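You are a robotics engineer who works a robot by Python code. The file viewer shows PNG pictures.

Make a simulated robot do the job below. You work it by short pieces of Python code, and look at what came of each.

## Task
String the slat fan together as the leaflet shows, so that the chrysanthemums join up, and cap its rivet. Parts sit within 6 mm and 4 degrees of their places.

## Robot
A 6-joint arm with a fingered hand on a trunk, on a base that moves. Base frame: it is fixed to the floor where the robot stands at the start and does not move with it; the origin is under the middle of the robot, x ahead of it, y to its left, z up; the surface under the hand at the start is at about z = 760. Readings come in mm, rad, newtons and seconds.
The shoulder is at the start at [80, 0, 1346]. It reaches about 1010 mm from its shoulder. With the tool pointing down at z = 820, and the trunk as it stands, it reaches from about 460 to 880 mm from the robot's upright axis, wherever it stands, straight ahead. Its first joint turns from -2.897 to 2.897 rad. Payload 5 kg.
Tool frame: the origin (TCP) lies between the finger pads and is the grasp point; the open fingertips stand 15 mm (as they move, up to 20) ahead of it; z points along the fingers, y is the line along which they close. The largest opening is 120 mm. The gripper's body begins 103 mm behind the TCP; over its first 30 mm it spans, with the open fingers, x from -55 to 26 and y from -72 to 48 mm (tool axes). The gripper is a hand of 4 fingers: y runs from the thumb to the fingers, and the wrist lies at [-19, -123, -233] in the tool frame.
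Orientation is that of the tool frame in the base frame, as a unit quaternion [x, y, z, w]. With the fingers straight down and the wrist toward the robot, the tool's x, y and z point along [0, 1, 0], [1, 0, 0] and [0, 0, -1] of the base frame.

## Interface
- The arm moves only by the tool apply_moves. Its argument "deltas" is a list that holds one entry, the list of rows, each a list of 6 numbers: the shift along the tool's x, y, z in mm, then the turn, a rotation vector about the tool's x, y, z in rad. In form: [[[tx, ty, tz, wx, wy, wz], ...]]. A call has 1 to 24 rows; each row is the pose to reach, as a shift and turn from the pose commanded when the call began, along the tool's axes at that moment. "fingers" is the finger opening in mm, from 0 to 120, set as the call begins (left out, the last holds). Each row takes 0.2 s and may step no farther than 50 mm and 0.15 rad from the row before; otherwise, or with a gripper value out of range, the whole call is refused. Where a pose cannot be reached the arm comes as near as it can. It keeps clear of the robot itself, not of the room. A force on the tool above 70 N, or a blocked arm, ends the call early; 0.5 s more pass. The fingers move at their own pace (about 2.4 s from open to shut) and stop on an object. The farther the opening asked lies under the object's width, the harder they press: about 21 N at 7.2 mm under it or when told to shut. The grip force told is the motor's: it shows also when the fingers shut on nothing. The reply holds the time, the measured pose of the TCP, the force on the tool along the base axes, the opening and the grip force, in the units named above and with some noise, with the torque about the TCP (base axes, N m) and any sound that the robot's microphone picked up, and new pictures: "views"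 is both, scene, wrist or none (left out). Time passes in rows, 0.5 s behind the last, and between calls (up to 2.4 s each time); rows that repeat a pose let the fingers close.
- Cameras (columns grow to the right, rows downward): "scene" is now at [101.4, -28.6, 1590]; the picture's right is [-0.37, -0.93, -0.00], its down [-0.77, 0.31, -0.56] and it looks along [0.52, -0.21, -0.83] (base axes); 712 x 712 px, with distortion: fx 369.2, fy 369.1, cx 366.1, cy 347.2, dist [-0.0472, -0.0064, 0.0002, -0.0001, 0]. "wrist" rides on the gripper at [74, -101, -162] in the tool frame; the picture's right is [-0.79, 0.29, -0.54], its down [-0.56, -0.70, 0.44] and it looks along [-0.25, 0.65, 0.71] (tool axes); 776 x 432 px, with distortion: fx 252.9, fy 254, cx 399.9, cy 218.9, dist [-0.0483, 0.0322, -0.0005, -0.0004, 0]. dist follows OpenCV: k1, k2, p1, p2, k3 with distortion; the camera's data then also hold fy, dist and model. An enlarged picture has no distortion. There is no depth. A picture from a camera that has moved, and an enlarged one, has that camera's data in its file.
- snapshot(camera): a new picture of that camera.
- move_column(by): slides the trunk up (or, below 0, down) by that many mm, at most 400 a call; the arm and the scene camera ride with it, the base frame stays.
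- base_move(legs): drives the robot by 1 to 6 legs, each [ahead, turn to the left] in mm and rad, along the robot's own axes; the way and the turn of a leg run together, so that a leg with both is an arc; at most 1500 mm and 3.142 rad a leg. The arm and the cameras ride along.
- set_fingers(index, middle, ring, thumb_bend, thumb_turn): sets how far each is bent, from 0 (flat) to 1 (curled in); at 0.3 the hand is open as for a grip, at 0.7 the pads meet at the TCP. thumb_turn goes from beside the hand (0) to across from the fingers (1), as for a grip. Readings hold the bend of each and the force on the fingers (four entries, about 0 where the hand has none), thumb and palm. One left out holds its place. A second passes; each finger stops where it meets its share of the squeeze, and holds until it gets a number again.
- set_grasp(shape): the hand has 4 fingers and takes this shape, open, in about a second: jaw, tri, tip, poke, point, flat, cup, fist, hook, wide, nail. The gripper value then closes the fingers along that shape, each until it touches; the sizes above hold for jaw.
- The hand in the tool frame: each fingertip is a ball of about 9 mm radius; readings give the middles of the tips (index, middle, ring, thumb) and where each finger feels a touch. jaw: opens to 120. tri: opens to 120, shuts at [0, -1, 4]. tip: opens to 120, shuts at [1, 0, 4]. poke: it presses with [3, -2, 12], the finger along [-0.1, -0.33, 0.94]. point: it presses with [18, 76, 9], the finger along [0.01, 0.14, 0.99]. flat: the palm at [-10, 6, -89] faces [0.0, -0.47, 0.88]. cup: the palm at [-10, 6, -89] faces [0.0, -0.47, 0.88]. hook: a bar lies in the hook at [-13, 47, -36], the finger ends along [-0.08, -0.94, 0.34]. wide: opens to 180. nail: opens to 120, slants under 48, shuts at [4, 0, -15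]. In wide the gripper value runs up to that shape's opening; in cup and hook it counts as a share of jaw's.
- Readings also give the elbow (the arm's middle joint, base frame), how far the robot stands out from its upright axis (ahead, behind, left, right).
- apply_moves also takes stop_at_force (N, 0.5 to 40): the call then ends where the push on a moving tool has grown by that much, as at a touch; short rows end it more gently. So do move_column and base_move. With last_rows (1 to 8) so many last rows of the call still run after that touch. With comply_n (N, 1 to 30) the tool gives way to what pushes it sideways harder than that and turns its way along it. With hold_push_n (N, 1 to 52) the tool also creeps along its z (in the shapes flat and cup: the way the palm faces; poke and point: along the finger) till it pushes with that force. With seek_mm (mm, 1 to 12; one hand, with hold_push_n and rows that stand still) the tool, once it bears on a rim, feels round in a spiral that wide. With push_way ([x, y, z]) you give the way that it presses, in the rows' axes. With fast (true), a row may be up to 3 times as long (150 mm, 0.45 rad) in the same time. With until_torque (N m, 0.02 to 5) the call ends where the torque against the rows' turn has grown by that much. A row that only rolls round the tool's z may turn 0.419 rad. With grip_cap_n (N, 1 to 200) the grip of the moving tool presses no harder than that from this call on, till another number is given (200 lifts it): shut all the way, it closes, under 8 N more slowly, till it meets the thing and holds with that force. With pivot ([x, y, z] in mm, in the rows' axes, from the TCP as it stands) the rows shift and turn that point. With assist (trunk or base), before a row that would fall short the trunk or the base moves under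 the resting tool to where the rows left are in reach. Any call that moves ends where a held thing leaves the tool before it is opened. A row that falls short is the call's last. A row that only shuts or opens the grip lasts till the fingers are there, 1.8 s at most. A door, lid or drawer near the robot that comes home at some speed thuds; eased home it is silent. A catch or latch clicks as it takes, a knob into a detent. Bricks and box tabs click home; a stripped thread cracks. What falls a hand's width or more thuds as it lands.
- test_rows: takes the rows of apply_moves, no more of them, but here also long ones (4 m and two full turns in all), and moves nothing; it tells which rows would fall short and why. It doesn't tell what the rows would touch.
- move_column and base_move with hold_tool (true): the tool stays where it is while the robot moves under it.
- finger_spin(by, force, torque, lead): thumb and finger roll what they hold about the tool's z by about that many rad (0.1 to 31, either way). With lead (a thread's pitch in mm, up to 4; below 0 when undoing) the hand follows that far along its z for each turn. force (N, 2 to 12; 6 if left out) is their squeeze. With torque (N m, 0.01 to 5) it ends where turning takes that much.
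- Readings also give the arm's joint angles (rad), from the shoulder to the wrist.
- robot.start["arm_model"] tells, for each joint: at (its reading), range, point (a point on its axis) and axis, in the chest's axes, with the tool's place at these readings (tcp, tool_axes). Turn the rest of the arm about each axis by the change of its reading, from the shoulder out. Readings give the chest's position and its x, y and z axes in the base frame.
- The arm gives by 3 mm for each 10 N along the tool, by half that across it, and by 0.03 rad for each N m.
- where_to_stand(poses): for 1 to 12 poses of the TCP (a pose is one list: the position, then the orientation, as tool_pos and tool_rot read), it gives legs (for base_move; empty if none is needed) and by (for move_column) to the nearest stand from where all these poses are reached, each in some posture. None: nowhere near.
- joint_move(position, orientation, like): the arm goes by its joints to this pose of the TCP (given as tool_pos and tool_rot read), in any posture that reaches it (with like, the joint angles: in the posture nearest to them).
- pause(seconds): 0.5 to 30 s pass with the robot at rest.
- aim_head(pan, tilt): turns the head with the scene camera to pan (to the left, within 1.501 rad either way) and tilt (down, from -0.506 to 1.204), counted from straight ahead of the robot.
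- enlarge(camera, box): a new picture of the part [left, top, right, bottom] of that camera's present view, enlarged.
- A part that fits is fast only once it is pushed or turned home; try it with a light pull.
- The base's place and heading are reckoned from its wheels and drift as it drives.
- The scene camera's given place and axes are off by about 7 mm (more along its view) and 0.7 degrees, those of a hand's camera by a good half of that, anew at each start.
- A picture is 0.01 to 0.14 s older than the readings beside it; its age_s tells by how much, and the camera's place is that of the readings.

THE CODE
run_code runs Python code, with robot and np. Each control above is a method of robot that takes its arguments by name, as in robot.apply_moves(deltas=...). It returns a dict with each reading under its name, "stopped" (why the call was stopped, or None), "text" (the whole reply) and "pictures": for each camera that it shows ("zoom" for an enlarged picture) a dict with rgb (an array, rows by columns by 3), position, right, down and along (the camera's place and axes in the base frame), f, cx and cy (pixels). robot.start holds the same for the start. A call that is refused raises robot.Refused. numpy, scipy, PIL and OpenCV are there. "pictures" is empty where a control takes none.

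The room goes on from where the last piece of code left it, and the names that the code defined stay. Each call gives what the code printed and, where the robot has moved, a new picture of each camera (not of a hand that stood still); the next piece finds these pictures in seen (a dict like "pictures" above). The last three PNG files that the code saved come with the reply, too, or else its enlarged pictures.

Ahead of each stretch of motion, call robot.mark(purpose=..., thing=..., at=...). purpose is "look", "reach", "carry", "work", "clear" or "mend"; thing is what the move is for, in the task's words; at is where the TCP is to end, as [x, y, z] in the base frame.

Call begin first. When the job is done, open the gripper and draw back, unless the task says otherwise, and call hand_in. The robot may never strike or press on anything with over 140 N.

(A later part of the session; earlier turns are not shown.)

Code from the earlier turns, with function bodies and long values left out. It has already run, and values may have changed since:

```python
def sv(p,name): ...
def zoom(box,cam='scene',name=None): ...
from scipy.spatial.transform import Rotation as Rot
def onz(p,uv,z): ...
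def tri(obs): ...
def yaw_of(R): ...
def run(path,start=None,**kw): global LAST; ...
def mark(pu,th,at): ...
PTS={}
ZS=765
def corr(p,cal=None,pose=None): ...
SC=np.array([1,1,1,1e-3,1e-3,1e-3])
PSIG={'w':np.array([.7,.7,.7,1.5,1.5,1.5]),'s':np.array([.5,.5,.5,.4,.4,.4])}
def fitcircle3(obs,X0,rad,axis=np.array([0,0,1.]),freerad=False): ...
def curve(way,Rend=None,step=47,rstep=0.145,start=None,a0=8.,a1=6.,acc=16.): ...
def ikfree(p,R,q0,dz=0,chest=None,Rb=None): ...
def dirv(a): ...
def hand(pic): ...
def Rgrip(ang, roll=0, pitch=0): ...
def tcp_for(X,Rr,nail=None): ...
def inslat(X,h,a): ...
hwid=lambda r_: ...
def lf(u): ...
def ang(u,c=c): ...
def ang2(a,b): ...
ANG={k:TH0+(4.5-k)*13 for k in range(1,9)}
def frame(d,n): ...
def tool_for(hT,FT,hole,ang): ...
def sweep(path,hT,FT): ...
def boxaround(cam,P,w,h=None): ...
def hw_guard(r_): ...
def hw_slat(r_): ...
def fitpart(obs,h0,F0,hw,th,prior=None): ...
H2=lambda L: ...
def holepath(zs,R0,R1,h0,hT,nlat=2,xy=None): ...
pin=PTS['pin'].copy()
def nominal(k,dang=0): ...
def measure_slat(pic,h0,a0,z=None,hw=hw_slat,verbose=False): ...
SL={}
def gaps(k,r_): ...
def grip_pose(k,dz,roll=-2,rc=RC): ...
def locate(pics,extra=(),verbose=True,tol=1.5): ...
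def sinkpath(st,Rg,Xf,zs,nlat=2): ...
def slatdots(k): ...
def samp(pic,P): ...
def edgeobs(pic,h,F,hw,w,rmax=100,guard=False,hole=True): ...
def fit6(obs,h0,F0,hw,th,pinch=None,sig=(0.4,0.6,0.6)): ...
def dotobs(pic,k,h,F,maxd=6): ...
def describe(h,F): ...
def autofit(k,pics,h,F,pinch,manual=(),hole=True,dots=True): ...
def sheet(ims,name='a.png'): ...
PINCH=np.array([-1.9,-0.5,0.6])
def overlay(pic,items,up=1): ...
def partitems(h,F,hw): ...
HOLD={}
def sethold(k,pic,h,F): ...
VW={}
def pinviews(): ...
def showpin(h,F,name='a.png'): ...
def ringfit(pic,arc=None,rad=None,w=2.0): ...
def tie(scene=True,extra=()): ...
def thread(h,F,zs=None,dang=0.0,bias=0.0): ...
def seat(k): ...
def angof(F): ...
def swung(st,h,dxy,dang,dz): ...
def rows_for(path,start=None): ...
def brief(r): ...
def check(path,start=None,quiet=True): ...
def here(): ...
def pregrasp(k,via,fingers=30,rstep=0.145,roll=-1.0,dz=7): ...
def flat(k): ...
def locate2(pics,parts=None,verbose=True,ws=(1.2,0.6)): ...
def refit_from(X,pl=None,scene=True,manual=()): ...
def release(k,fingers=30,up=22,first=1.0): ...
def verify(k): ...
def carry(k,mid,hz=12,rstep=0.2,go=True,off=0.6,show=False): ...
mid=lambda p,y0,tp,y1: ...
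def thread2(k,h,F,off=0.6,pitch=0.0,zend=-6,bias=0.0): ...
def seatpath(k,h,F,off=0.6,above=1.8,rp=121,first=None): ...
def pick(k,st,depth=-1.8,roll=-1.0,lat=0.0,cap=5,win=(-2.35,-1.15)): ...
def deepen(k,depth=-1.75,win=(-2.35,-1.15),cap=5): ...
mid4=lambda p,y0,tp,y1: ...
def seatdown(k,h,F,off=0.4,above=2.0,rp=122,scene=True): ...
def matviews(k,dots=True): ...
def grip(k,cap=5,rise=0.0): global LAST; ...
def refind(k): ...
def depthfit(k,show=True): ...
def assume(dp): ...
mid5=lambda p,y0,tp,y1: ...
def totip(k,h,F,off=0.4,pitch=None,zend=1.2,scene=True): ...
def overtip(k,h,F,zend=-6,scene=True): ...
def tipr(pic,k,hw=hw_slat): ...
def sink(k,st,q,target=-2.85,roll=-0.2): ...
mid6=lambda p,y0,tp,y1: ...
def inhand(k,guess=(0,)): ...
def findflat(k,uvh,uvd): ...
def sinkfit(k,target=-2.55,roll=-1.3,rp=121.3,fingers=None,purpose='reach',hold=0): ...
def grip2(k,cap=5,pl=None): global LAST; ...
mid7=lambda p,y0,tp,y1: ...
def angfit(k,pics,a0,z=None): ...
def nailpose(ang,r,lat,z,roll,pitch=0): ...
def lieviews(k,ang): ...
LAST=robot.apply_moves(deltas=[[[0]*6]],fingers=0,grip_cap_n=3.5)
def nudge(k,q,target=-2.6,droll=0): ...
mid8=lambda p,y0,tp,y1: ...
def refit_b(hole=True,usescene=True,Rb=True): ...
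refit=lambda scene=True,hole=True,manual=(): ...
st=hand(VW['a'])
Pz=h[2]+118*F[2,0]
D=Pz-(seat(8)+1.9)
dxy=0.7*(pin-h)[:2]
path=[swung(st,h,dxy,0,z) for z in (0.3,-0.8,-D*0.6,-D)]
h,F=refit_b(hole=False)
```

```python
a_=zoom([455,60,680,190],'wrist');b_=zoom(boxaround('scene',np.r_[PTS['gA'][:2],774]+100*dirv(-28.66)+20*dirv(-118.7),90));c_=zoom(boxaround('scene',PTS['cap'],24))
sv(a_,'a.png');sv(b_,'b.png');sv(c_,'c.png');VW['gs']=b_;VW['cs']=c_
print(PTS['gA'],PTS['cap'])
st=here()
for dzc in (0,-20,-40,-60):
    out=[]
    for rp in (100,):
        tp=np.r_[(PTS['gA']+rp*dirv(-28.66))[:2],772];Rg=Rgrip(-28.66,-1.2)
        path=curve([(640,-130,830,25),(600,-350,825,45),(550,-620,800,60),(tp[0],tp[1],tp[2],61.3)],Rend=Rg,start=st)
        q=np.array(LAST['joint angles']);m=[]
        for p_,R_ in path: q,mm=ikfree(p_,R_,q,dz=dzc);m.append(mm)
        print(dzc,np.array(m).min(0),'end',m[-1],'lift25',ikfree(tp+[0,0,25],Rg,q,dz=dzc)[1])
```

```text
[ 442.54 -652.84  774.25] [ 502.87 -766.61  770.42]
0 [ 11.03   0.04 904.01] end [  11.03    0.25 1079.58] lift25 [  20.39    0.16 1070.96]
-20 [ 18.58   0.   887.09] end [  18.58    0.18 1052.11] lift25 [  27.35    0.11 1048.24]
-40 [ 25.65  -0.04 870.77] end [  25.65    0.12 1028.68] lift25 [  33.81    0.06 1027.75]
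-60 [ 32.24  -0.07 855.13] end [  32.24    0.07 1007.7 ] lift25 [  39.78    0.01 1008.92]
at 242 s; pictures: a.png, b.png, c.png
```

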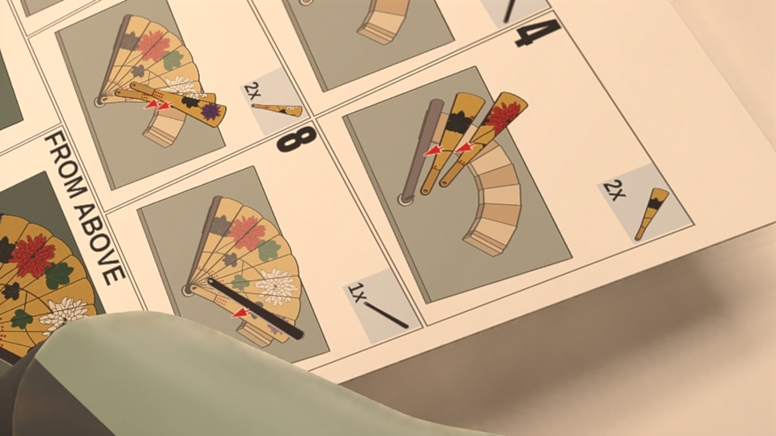

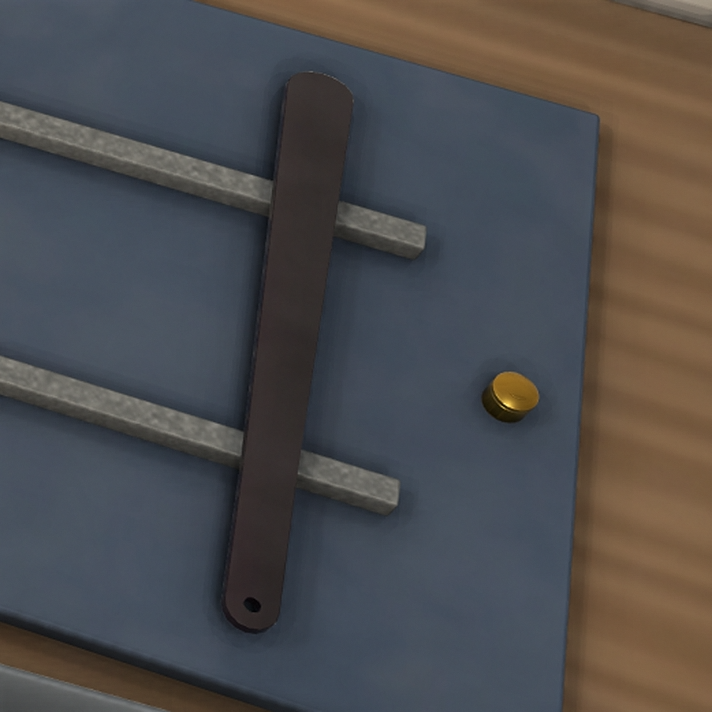

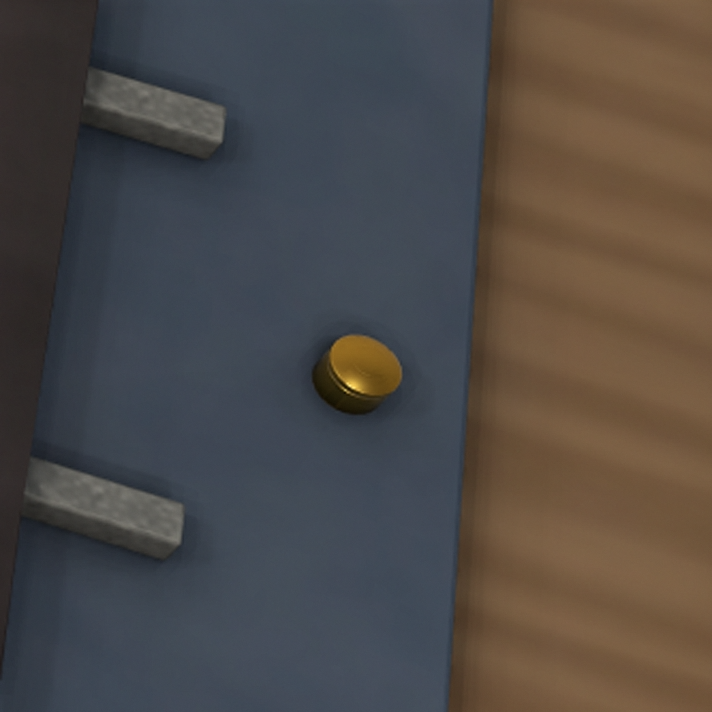

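```python
ZG=ZS+1.0
pp=corr(VW['gs']);X=onz(pp,(252,604),ZG);Y=onz(pp,(320,72),ZG);print(X,np.degrees(np.arctan2(*(Y-X)[1::-1])),np.linalg.norm(Y-X))
SL[9]=(np.r_[PTS['gA'][:2],ZG],-28.66)
sv({'rgb':overlay(VW['gs'],partitems(*flat(9),hw_guard))},'a.png')
st=here();Rg=Rgrip(-28.66,-1.8,-3.5);tp=np.r_[(SL[9][0]+103*dirv(-28.66))[:2],ZG+7]-Rg@PINCH
path=curve([(645,-130,833,25),(610,-350,826,45),(548,-640,800,60),(tp[0],tp[1],tp[2],61.3)],Rend=Rg,start=st);check(path)
print(robot.test_rows(deltas=[rows_for(path+[(tp+[0,0,-11],Rg)],st)])['text'][:200])
```

```text
[ 442.82 -653.19  773.96] -28.49035893267469 209.97525481363792
17 rows; min margins [ 27.5    0.07 906.23] [16 12  3]
every row is in reach
fingertips at the last pose, as now bent (base frame): [[542.0, -677.0, 787.0], [541.0, -706.0, 830.0], [557.0, -720.0, 841.0], [519.0, -720.0, 790.0]]
at 242 s; pictures: scene, wrist, a.png
```

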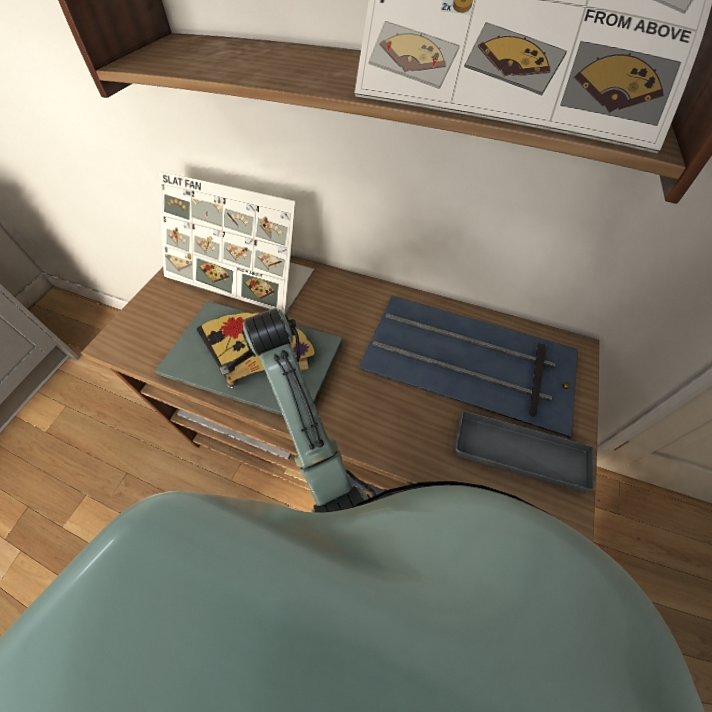

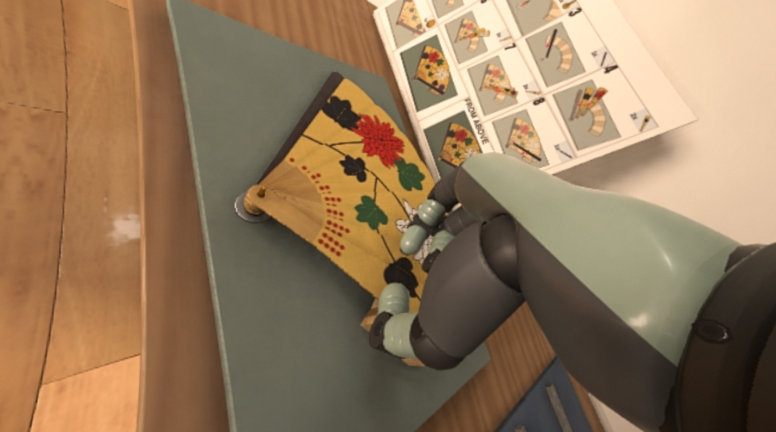

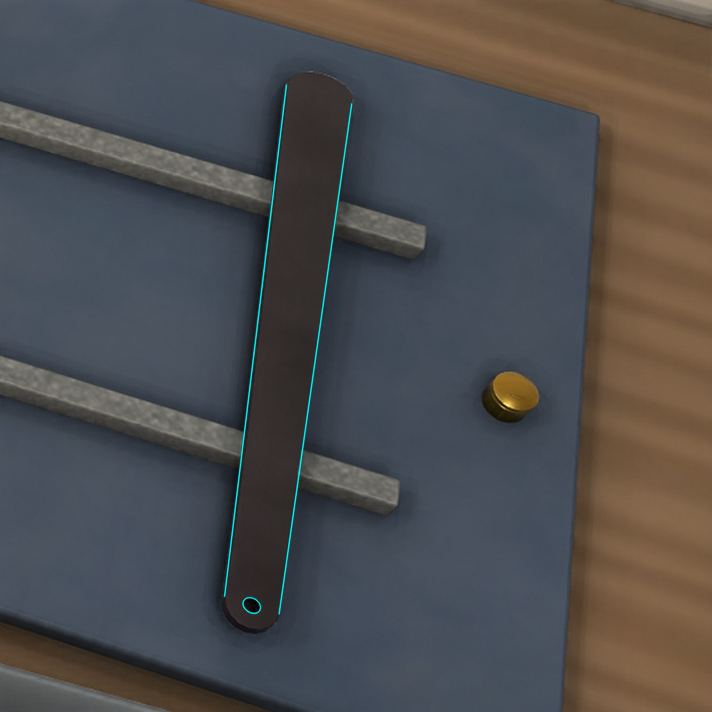

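```python
mark('reach','second guard',tp);run(path,start=st,fingers=20);print(LAST['fingertips'])
VW['h']=zoom([245,160,395,260],'wrist');VW['f']=zoom([345,215,475,335],'wrist');st=hand(VW['f']);print(inslat(st[0]+st[1]@PINCH,*SL[9]))
sheet([overlay(VW['h'],partitems(*flat(9),hw_guard)),overlay(VW['f'],partitems(*flat(9),hw_guard))])
z=zoom(boxaround('scene',pin+110*dirv(-30)+[0,0,-15],135));sv(z,'b.png')
for k in range(1,9): print(k,tipr(z,k))
```

```text
t 246.3 pos [534.1, -700.9, 784.5] yaw 61.5 F [-0.3, -0.2, 0.1] w 21.9 ff [0.1, 0.0] chest 1295.4 q6 -1.819 []
[[4.1, 19.3, -14.7], [-11.9, -4.8, -56.3], [-32.7, -9.0, -65.1], [1.8, -20.3, -16.7]]
[105.11   1.7   11.55]
1 [209.1  209.75 210.15 209.85 209.2 ]
2 [200.25 199.4  210.4  210.05 209.45]
3 [208.65 209.6  210.05 209.8  196.7 ]
4 [208.9  209.7  210.1  195.   209.15]
5 [209.05 209.85 210.15 210.   209.55]
6 [208.65 209.35 203.85 197.8  208.85]
7 [208.85 209.85 210.2  210.1  209.65]
8 [209.05 195.   196.4  199.4  196.5 ]
at 246 s; pictures: scene, wrist, a.png, b.png
```

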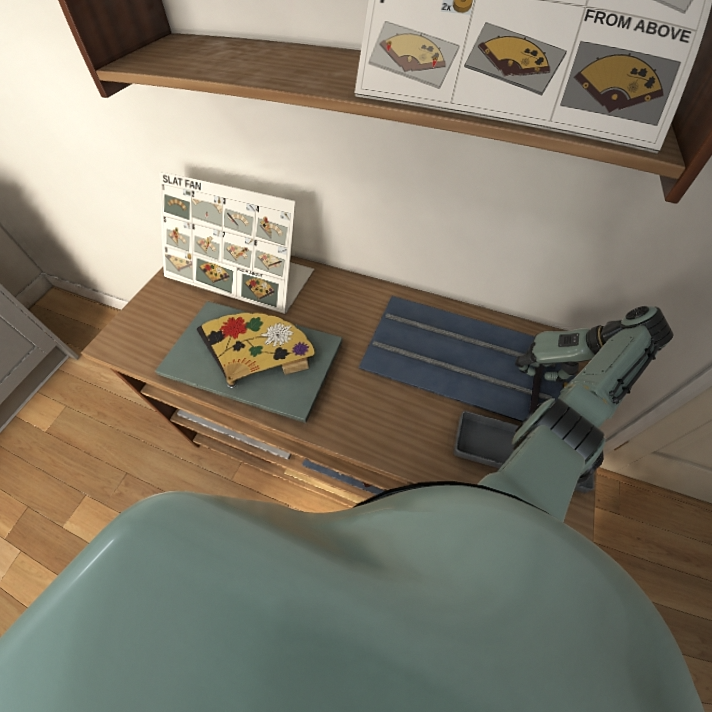

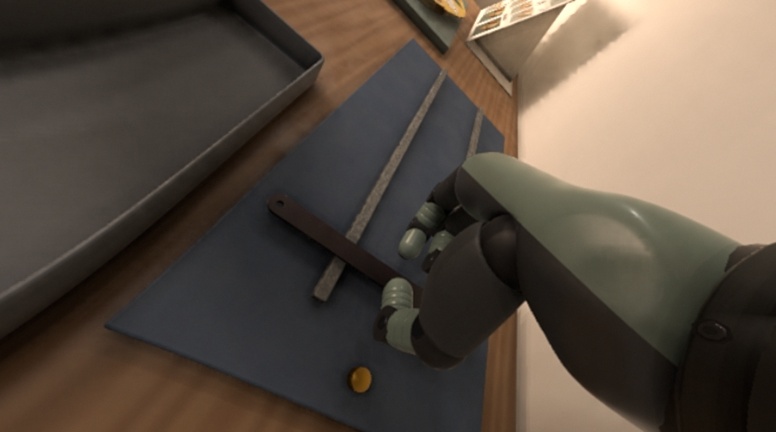

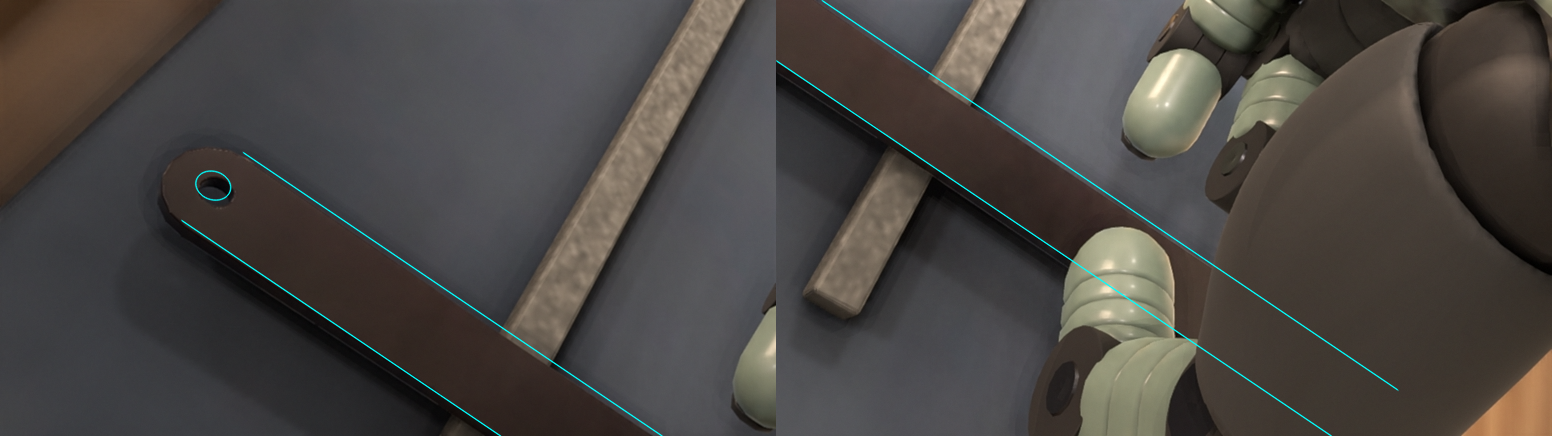

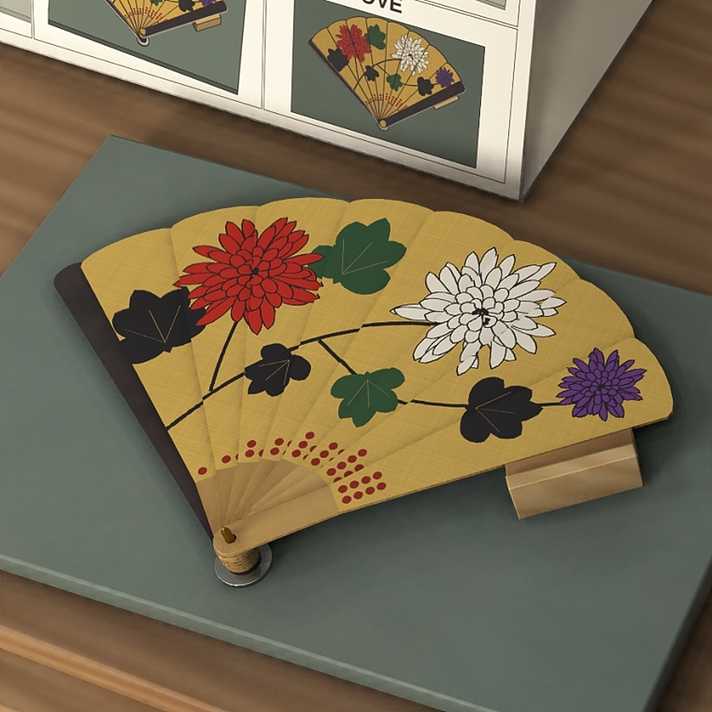

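```python
VW['cw']=zoom([300,330,430,420],'wrist');VW['rw']=zoom([280,250,390,320],'wrist')
def bright_(a,g=2.2): return np.clip(a.astype(float)*g,0,255).astype(np.uint8)
sheet([bright_(VW['cw']['rgb']),bright_(VW['rw']['rgb'],1.8)],'a.png');sheet([bright_(VW['h']['rgb']),bright_(VW['f']['rgb'])],'b.png')
print(PSIG,SC)
```

```text
{'w': array([1.5, 1.5, 1.5, 3. , 3. , 3. ]), 's': array([0.5, 0.5, 0.5, 0.4, 0.4, 0.4])} [1. 1. 1. 0. 0. 0.]
at 246 s; pictures: a.png, b.png
```

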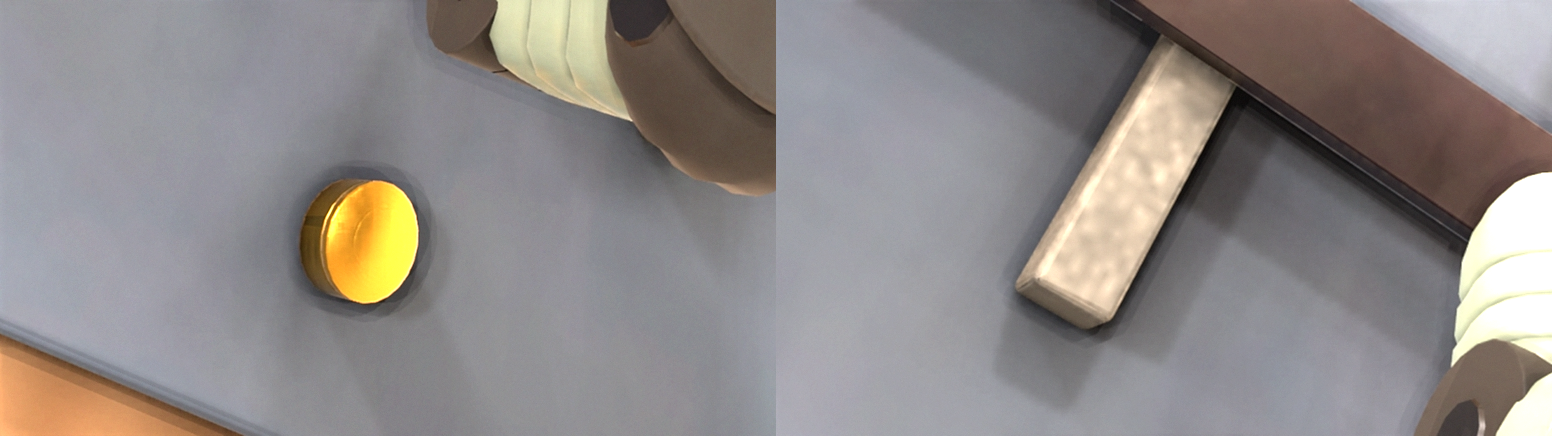

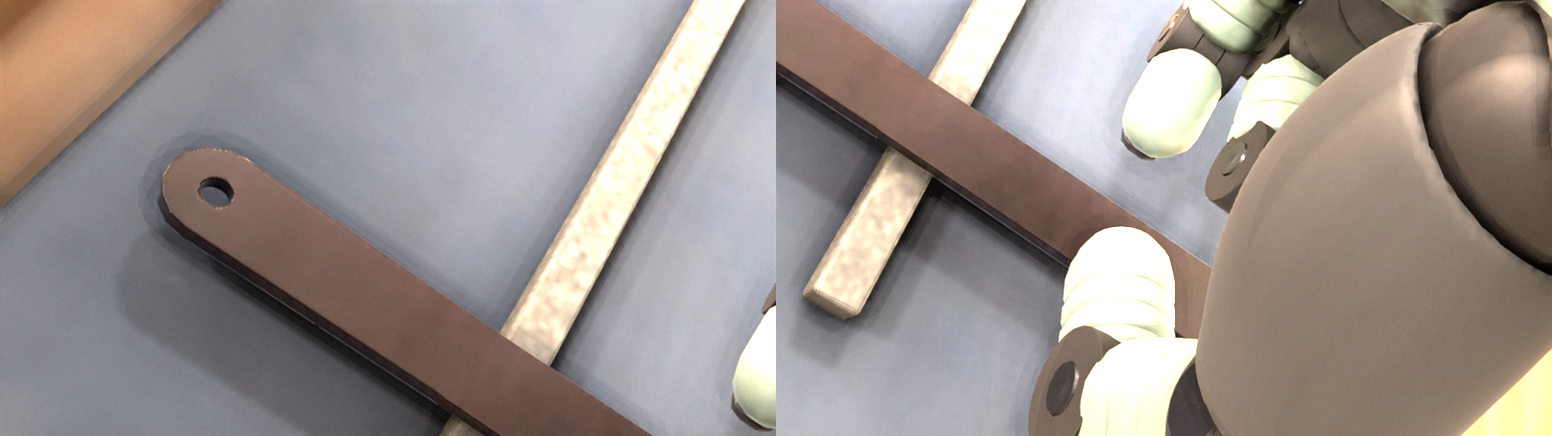

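```python
RAIL=onz(corr(VW['gs']),(398.5,491.5),ZS-2);print(RAIL)
gh=(onz(corr(VW['gs']),(252,604.5),ZG)+SL[9][0])/2
locate([VW['h']],[(VW['h'],gh,(216,192),1.5),(VW['rw'],RAIL,(295,300),4)])
st=hand(VW['f']);print('by points',inslat(st[0]+st[1]@PINCH,*SL[9]))
X,e=tri([(corr(VW['cw']),(372,242)),(corr(VW['cs']),(366,364))]);print('cap top',X,e)
print(fitcircle3([(VW['cw'],[(376,181),(418,232),(364,303),(328,250),(405,192),(400,285),(338,287),(345,198)])],X,6.5,freerad=False)[0],[np.linalg.norm(onz(corr(VW['cw']),u,X[2])-X) for u in [(376,181),(418,232),(364,303),(328,250),(405,192),(400,285),(338,287),(345,198)]])
h,F=autofit(9,[VW['h'],VW['f']],*flat(9),None);print('by fit',F.T@(st[0]+st[1]@PINCH-h))
sheet([overlay(VW['h'],partitems(h,F,hw_guard)),overlay(VW['f'],partitems(h,F,hw_guard))])
```

```text
[ 473.94 -714.75  770.96]
w n 2 corr [-0.49 -0.94  0.51  1.01 -0.45 -0.78] rms 0.47
by points [104.2    2.71  11.27]
cap top [ 502.72 -766.39  771.44] [np.float64(0.024616434867286537), np.float64(0.02461643486717122)]
[ 497.24 -764.6   782.42    6.5 ] [np.float64(7.112791286833899), np.float64(7.187917341996173), np.float64(6.815081557197965), np.float64(6.49889312168036), np.float64(7.399402505640297), np.float64(6.962232677936116), np.float64(6.640557910040726), np.float64(6.915549641055605)]
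hole-pin [-170.95 -689.    -36.42] ang -25.28 pitch -6.02 roll -2.16 | med 0.31 sd [0.55 1.71 3.24] {'w:hole': 20, 'w:end': 7, 'w:L': 41, 'w:R': 34}
by fit [102.26  -5.88  24.37]
at 246 s; pictures: a.png
```

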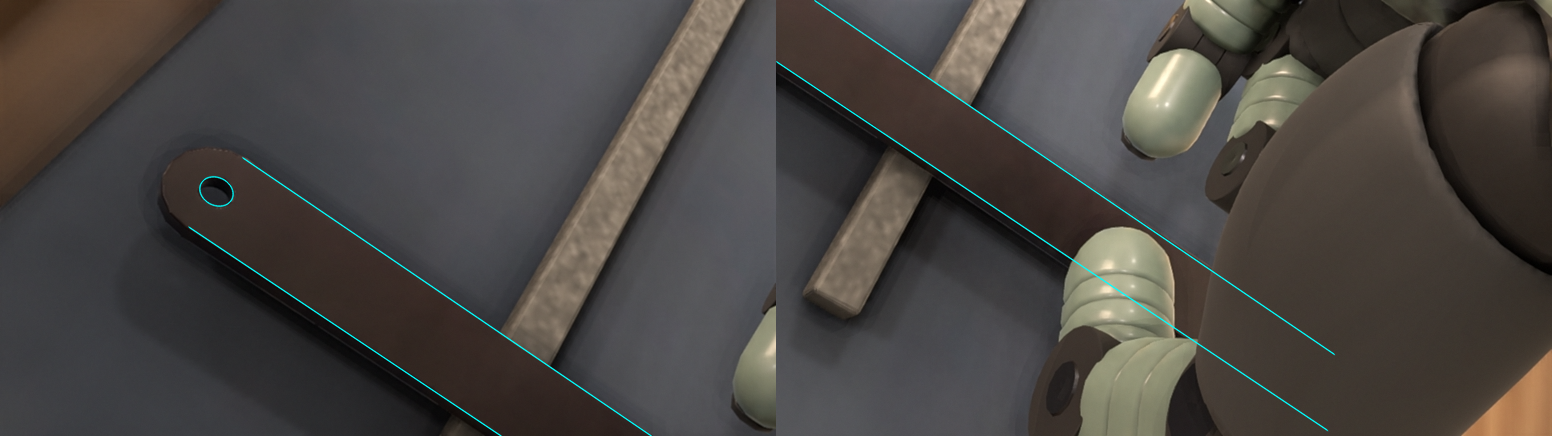

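```python
p,R=st;X0=p+R@PINCH;Rg=Rgrip(-28.6,-1.8,-3.5);w=Rot.from_matrix(R.T@Rg).as_rotvec();Xf=SL[9][0]+105*dirv(-28.66)+0.5*dirv(61.34);path=[]
for i,z in enumerate((9,5.5,2.2,-0.3,-2,-2.9)):
    t=min(1,(i+1)/3);Ri=R@Rot.from_rotvec(t*w).as_matrix();path.append((np.r_[X0[:2]+t*(Xf-X0)[:2],ZG+z]-Ri@PINCH,Ri))
mark('reach','second guard',path[-1][0]);run(path,start=st,stop_at_force=2.5)
def gviews():
    VW['h']=zoom([245,160,395,260],'wrist');VW['f']=zoom([345,215,475,335],'wrist');VW['rw']=zoom([280,250,390,320],'wrist');VW['cw']=zoom([300,330,430,420],'wrist')
    st=hand(VW['f']);print('by readings',inslat(st[0]+st[1]@PINCH,*SL[9]),LAST['tool_pos'][2]-773.2)
    sheet([bright_(VW['cw']['rgb']),bright_(VW['rw']['rgb'],1.8)],'a.png');sheet([bright_(VW['h']['rgb']),bright_(VW['f']['rgb'])],'b.png')
gviews()
```

```text
t 247.7 pos [534.7, -703.0, 769.8] yaw 61.4 F [0.0, 0.4, 0.7] w 21.9 ff [0.0, 0.0] chest 1295.4 q6 -1.77 []
by readings [105.12  -0.43  -2.05] -3.400000000000091
at 248 s; pictures: scene, wrist, a.png, b.png
```

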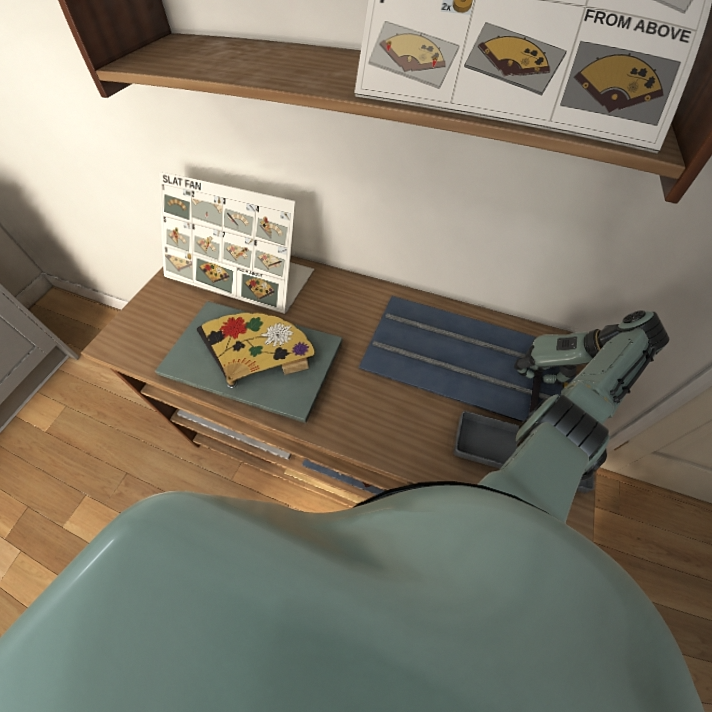

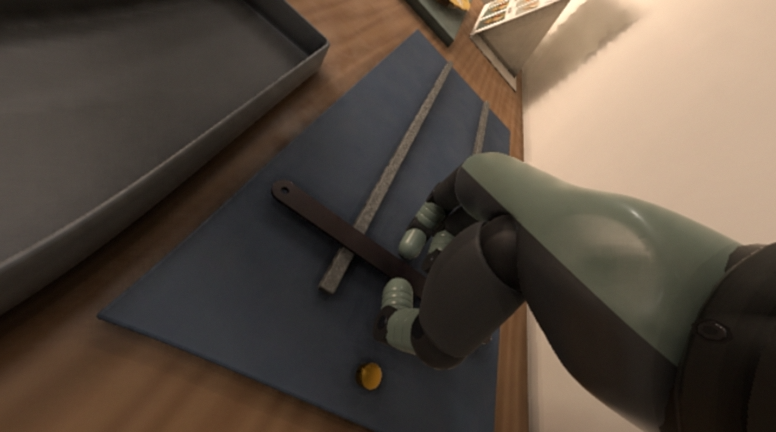

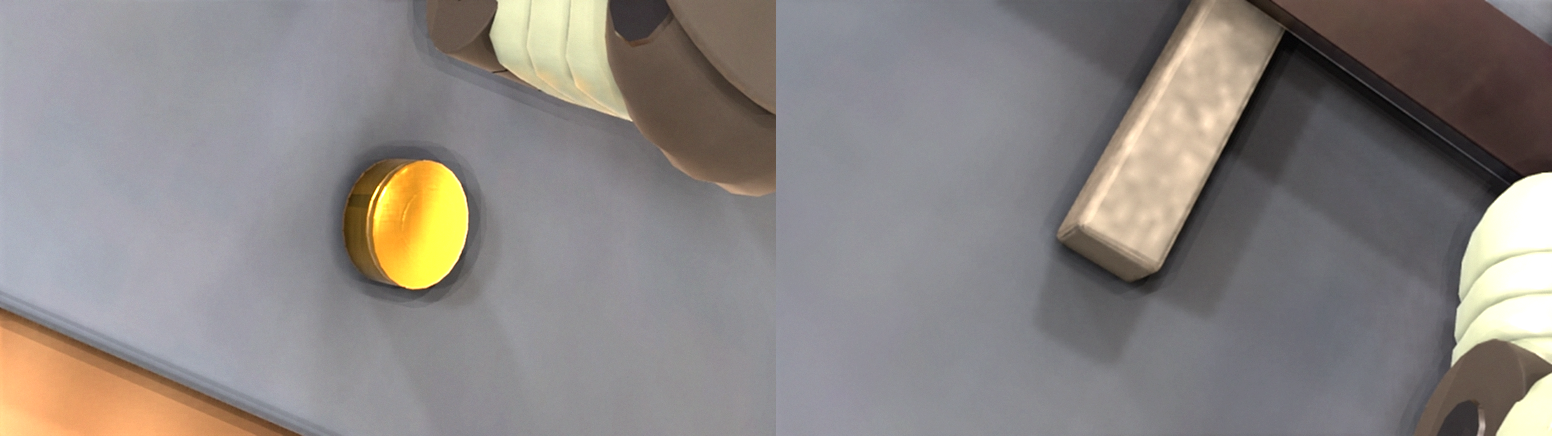

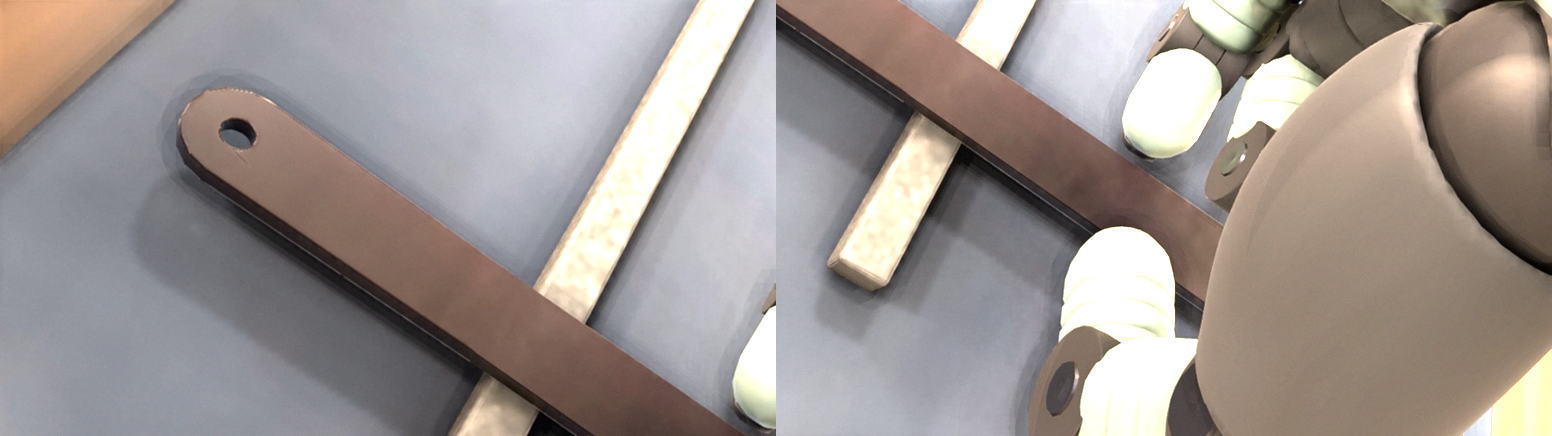

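```python
CAPT=X.copy()
locate([VW['h']],[(VW['h'],gh,(238,134),1.5),(VW['rw'],RAIL,(343,248),3),(VW['cw'],CAPT,(420,224),1.5)])
st=hand(VW['f']);print('by points',inslat(st[0]+st[1]@PINCH,*SL[9]),'roll',np.degrees(np.arcsin(st[1][2,1])),'pitch',np.degrees(np.arcsin(st[1][2,0])))
sheet([overlay(VW['h'],partitems(*flat(9),hw_guard)),overlay(VW['f'],partitems(*flat(9),hw_guard))])
```

```text
w n 3 corr [ 0.27  0.3   1.25  0.26  0.06 -2.37] rms 0.40
by points [105.93   0.31  -2.82] roll -1.9271505179263542 pitch -3.5717594779198443
at 248 s; pictures: a.png
```

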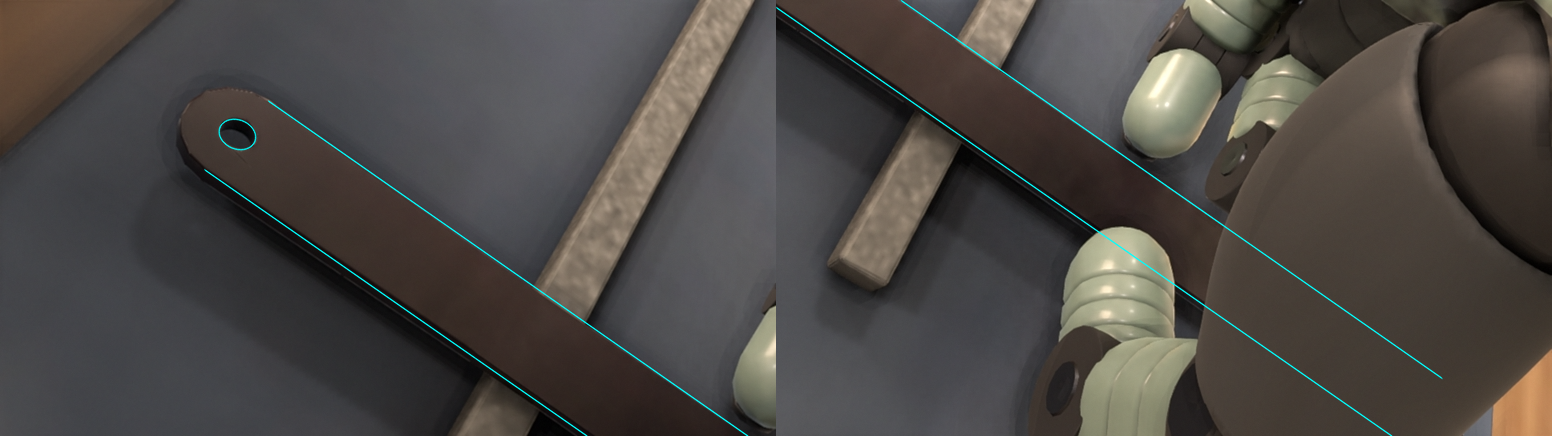

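```python
st0=st
LAST=robot.apply_moves(deltas=[[[0]*6]],fingers=0,grip_cap_n=4);brief(LAST);print(LAST['fingertips'])
gviews()
p,R=hand(VW['f']);h,F=st0[0],st0[1]
hT0=st0[1].T@(SL[9][0]-st0[0]);FT0=st0[1].T@flat(9)[1];pl=np.array([105.9,0.8,-2.8])
h,F=autofit(9,[VW['h'],VW['f']],p+R@hT0,R@FT0,(p+R@PINCH,pl));sethold(9,VW['h'],h,F);print(HOLD['hT'],HOLD['pl'],hT0)
sheet([overlay(VW['h'],partitems(h,F,hw_guard)),overlay(VW['f'],partitems(h,F,hw_guard))],'c.png')
```

```text
t 249.0 pos [534.7, -703.0, 770.2] yaw 61.4 F [0.0, -0.8, 0.7] w 11.4 ff [3.7, 3.7] chest 1295.4 q6 -1.77 ['mean force: [0.12, -0.23, 0.51]', 'touch: [[0.9, 5.7, -7.1], -, -, [-1.9, -11.8, -7.6]]']
[[5.4, 14.0, -14.5], [-10.6, -5.1, -60.4], [-33.0, -7.8, -70.2], [2.5, -18.8, -16.8]]
by readings [105.02  -0.43  -1.6 ] -3.0
hole-pin [-175.79 -703.1   -12.09] ang -22.80 pitch -11.54 roll 8.63 | med 0.74 sd [0.47 2.04 3.07] {'w:hole': 3, 'w:end': 1, 'w:R': 11}
[ 99.16 -14.12 -28.74] [106.06   1.82  -2.62] [103.65  -0.77  -8.81]
at 249 s; pictures: scene, wrist, a.png, b.png, c.png
```

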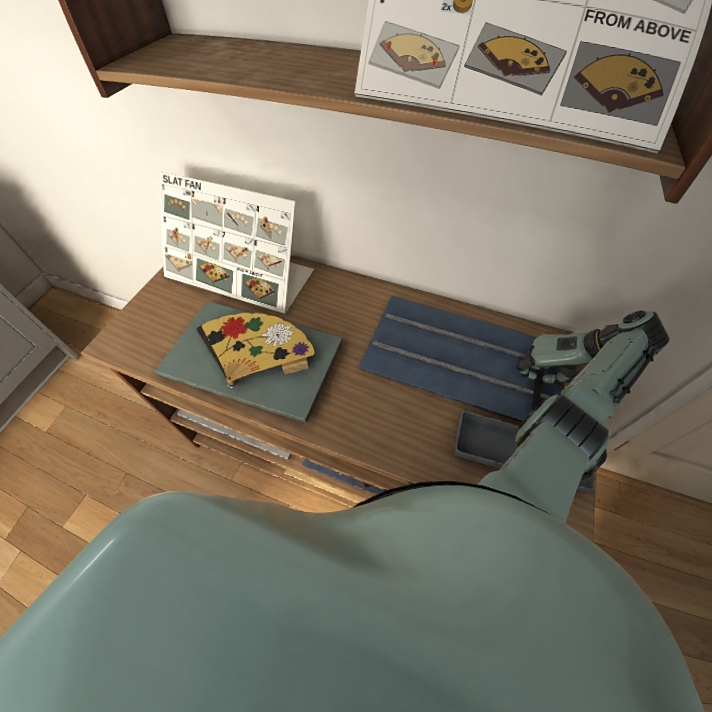

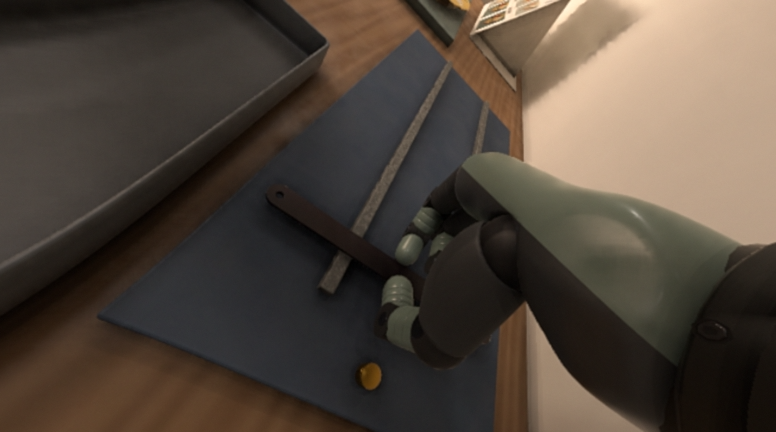

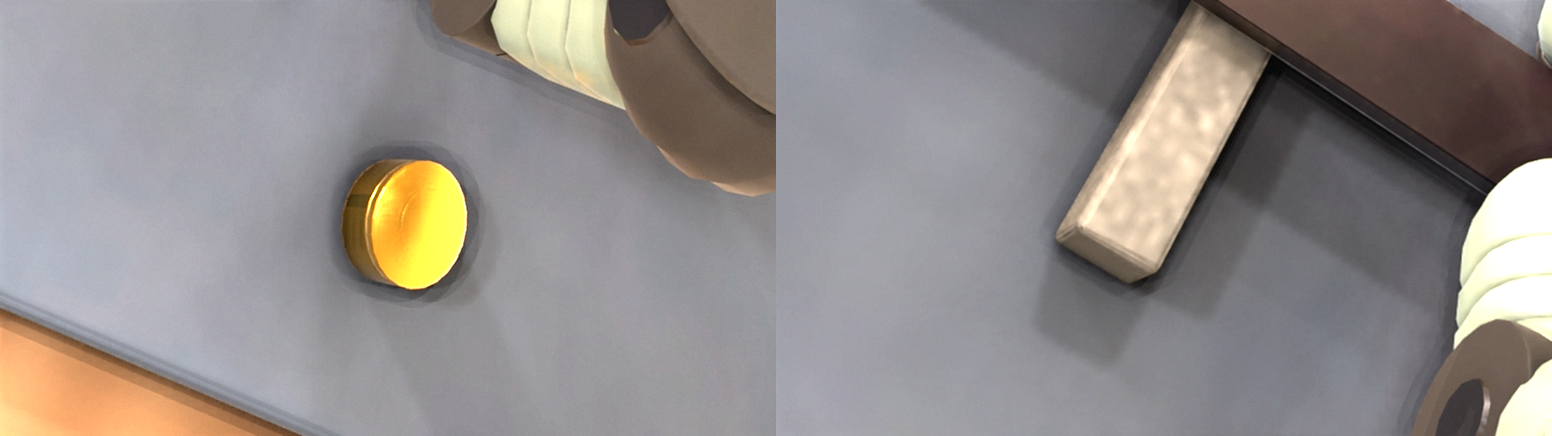

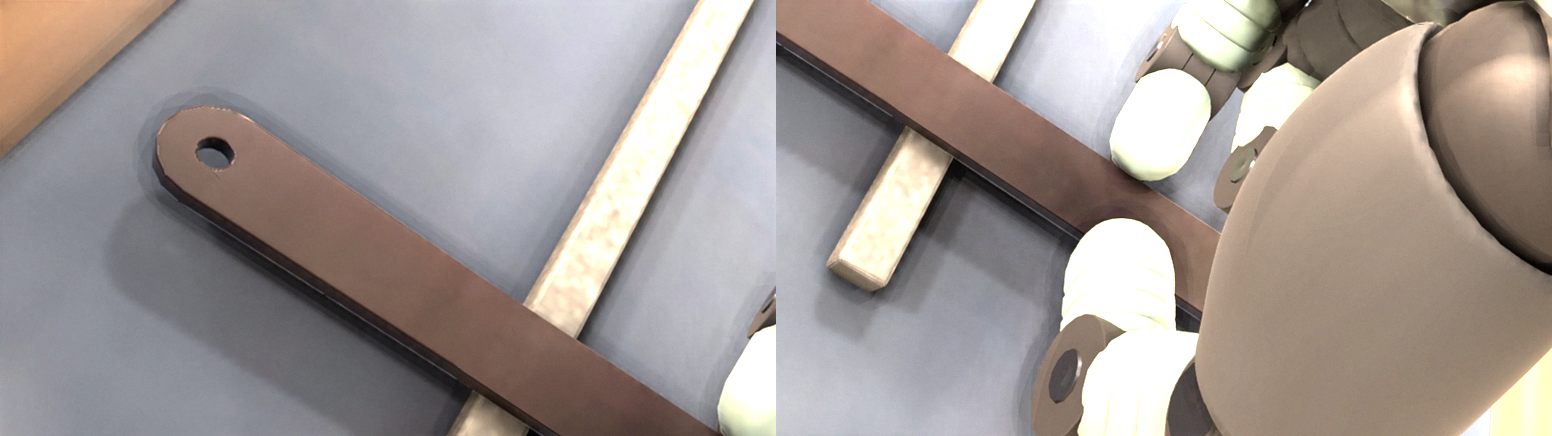

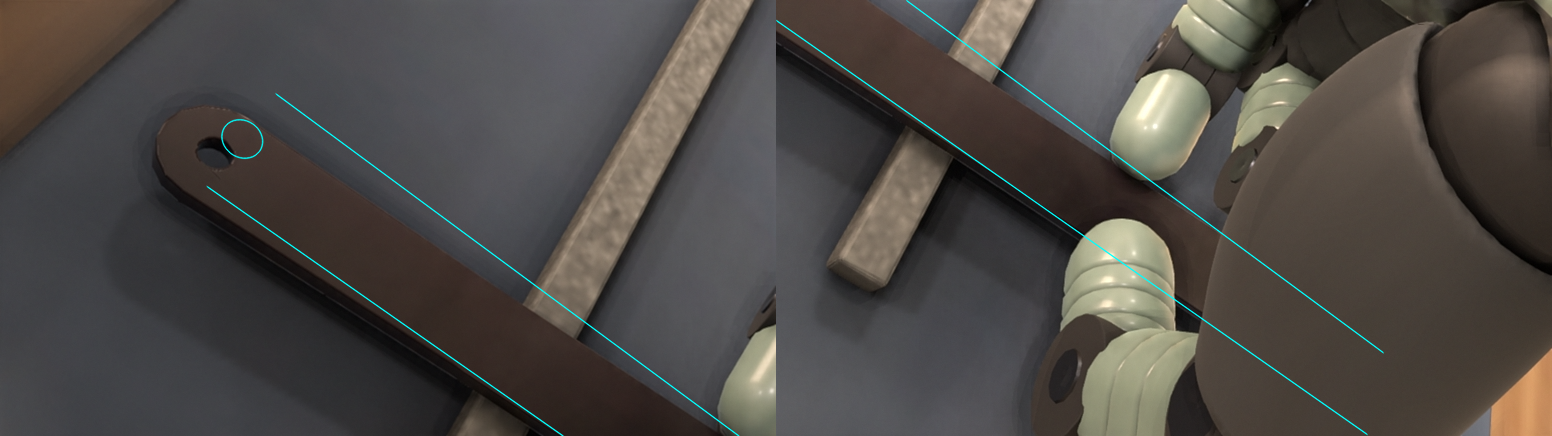

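```python
locate([VW['h']],[(VW['rw'],RAIL,(342,249),2),(VW['cw'],CAPT,(418.5,224.5),1.5)])
pp=corr(VW['h']);p,R=hand(VW['h']);print(inslat(p+R@PINCH,*SL[9]))
zg=(p+R@PINCH)[2]+2.8
h=onz(pp,(215,153),zg);E=onz(pp,(583,341),zg);d=E-h;r_=np.linalg.norm(d);a=np.degrees(np.arctan2(d[1],d[0])-np.arcsin(hw_guard(r_)/r_));print(h,a,r_)
F=frame(dirv(a),np.array([0,0,1.]));sethold(9,VW['h'],h,F);print(HOLD['hT'],HOLD['pl'])
sheet([overlay(VW['h'],partitems(h,F,hw_guard)),overlay(VW['f'],partitems(h,F,hw_guard))],'c.png')
```

```text
w n 2 corr [ 0.53  0.08  0.82  0.37  0.28 -0.57] rms 0.16
[105.73   0.28  -1.84]
[ 439.75 -656.59  774.92] -27.467710958889544 63.686041949634735
[104.11  -5.55  -8.65] [106.46   2.7   -2.8 ]
at 249 s; pictures: c.png
```

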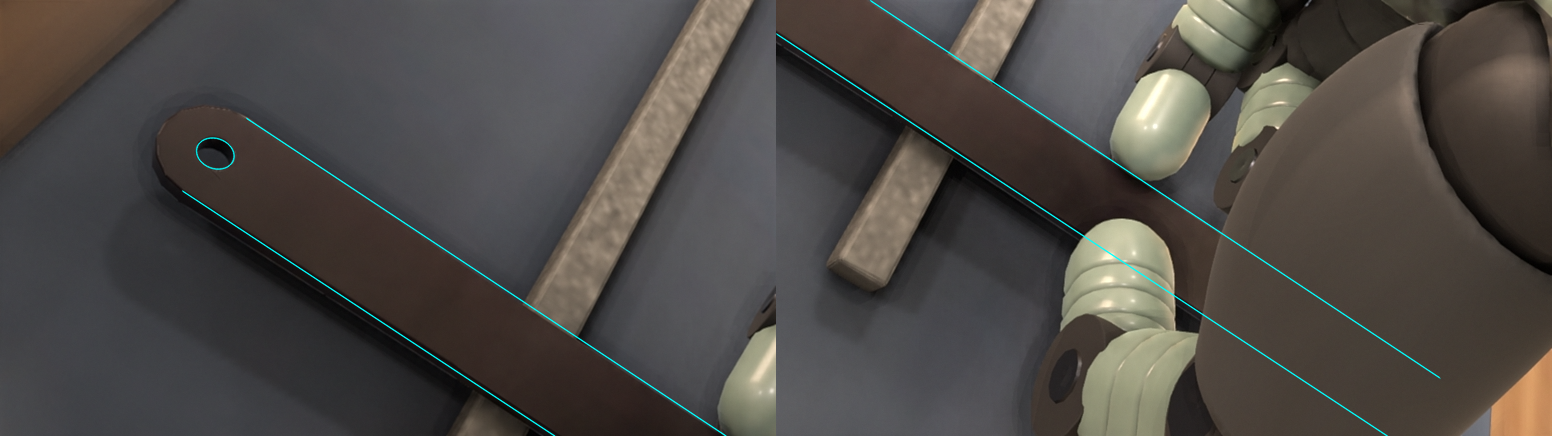

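```python
st=here();p,R=st;y0=yaw_of(R)
tp,Rt=tool_for(HOLD['hT'],HOLD['FT'],pin+[0,0,12],ANG[9]+1.5);print(tp,yaw_of(Rt))
way=[(p[0],p[1],p[2]+18,y0),(p[0]+8,p[1]+38,p[2]+42,y0-2),(600,-400,828,42),(632,-150,832,17),(tp[0],tp[1],tp[2],yaw_of(Rt))]
path=curve(way,Rend=Rt,start=st,a0=7);m=check(path)
with np.printoptions(precision=1): print(sweep(path,HOLD['hT'],HOLD['FT']))
if m[0]>5 and m[1]>0.02:
    mark('carry','second guard',tp);run(path,start=st)
    pinviews();tie();p,R=hand(VW['a']);h,F=p+R@HOLD['hT'],R@HOLD['FT'];print(describe(h,F));showpin(h,F);sv(VW['s'],'b.png')
```

```text
[640.31 -63.66 817.6 ] 11.536490456869766
18 rows; min margins [ 25.07   0.06 902.4 ] [ 0  3 12]
[[ 379.   693.5  781.7  378.7  903.5  781.7]
 [ 373.1  691.9  802.1  373.9  901.9  802.1]
 [ 336.9  682.7  817.1  344.2  892.6  817.1]
 [ 288.5  671.4  821.9  305.1  880.7  821.9]
 [ 239.5  660.7  824.8  265.9  869.   824.8]
 [ 190.4  650.1  826.7  226.9  856.9  826.7]
 [ 141.1  639.3  828.2  188.2  843.9  828.2]
 [  91.8  628.2  829.3  150.   829.9  829.3]
 [  42.4  616.3  830.4  112.5  814.2  830.4]
 [  -7.7  604.1  831.5   76.4  796.5  831.5]
 [ -58.3  592.2  832.4   41.2  777.2  832.4]
 [-108.9  580.8  833.2    6.1  756.5  833.2]
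 [-158.9  569.7  833.9  -29.3  734.9  833.9]
 [-207.7  558.3  834.3  -65.7  713.   834.3]
 [-254.6  545.9  833.  -103.6  691.8  833. ]
 [-291.2  535.4  826.6 -134.3  675.   826.6]
 [-311.7  529.   821.4 -152.1  665.5  821.4]
 [-317.2  527.1  819.9 -157.   662.9  819.9]]
t 253.0 pos [639.2, -63.8, 813.5] yaw 11.6 F [0.0, 0.2, 0.5] w 11.1 ff [3.4, 3.4] chest 1295.4 q6 -1.513 ['touch: [[-0.9, 5.7, -6.7], -, -, [-2.1, -12.1, -6.4]]']
  ring a [0.92 0.98] 35 0.04   ring s [-0.31 -0.14] 35 0.05 
hole-pin [-3.06 -1.48  9.17] ang -77.10 pitch 0.25 roll -0.34
scene crop origin 0 90 pred pin w [409.55 182.96] s [245.05 390.03]
at 253 s; pictures: scene, wrist, a.png, b.png
```

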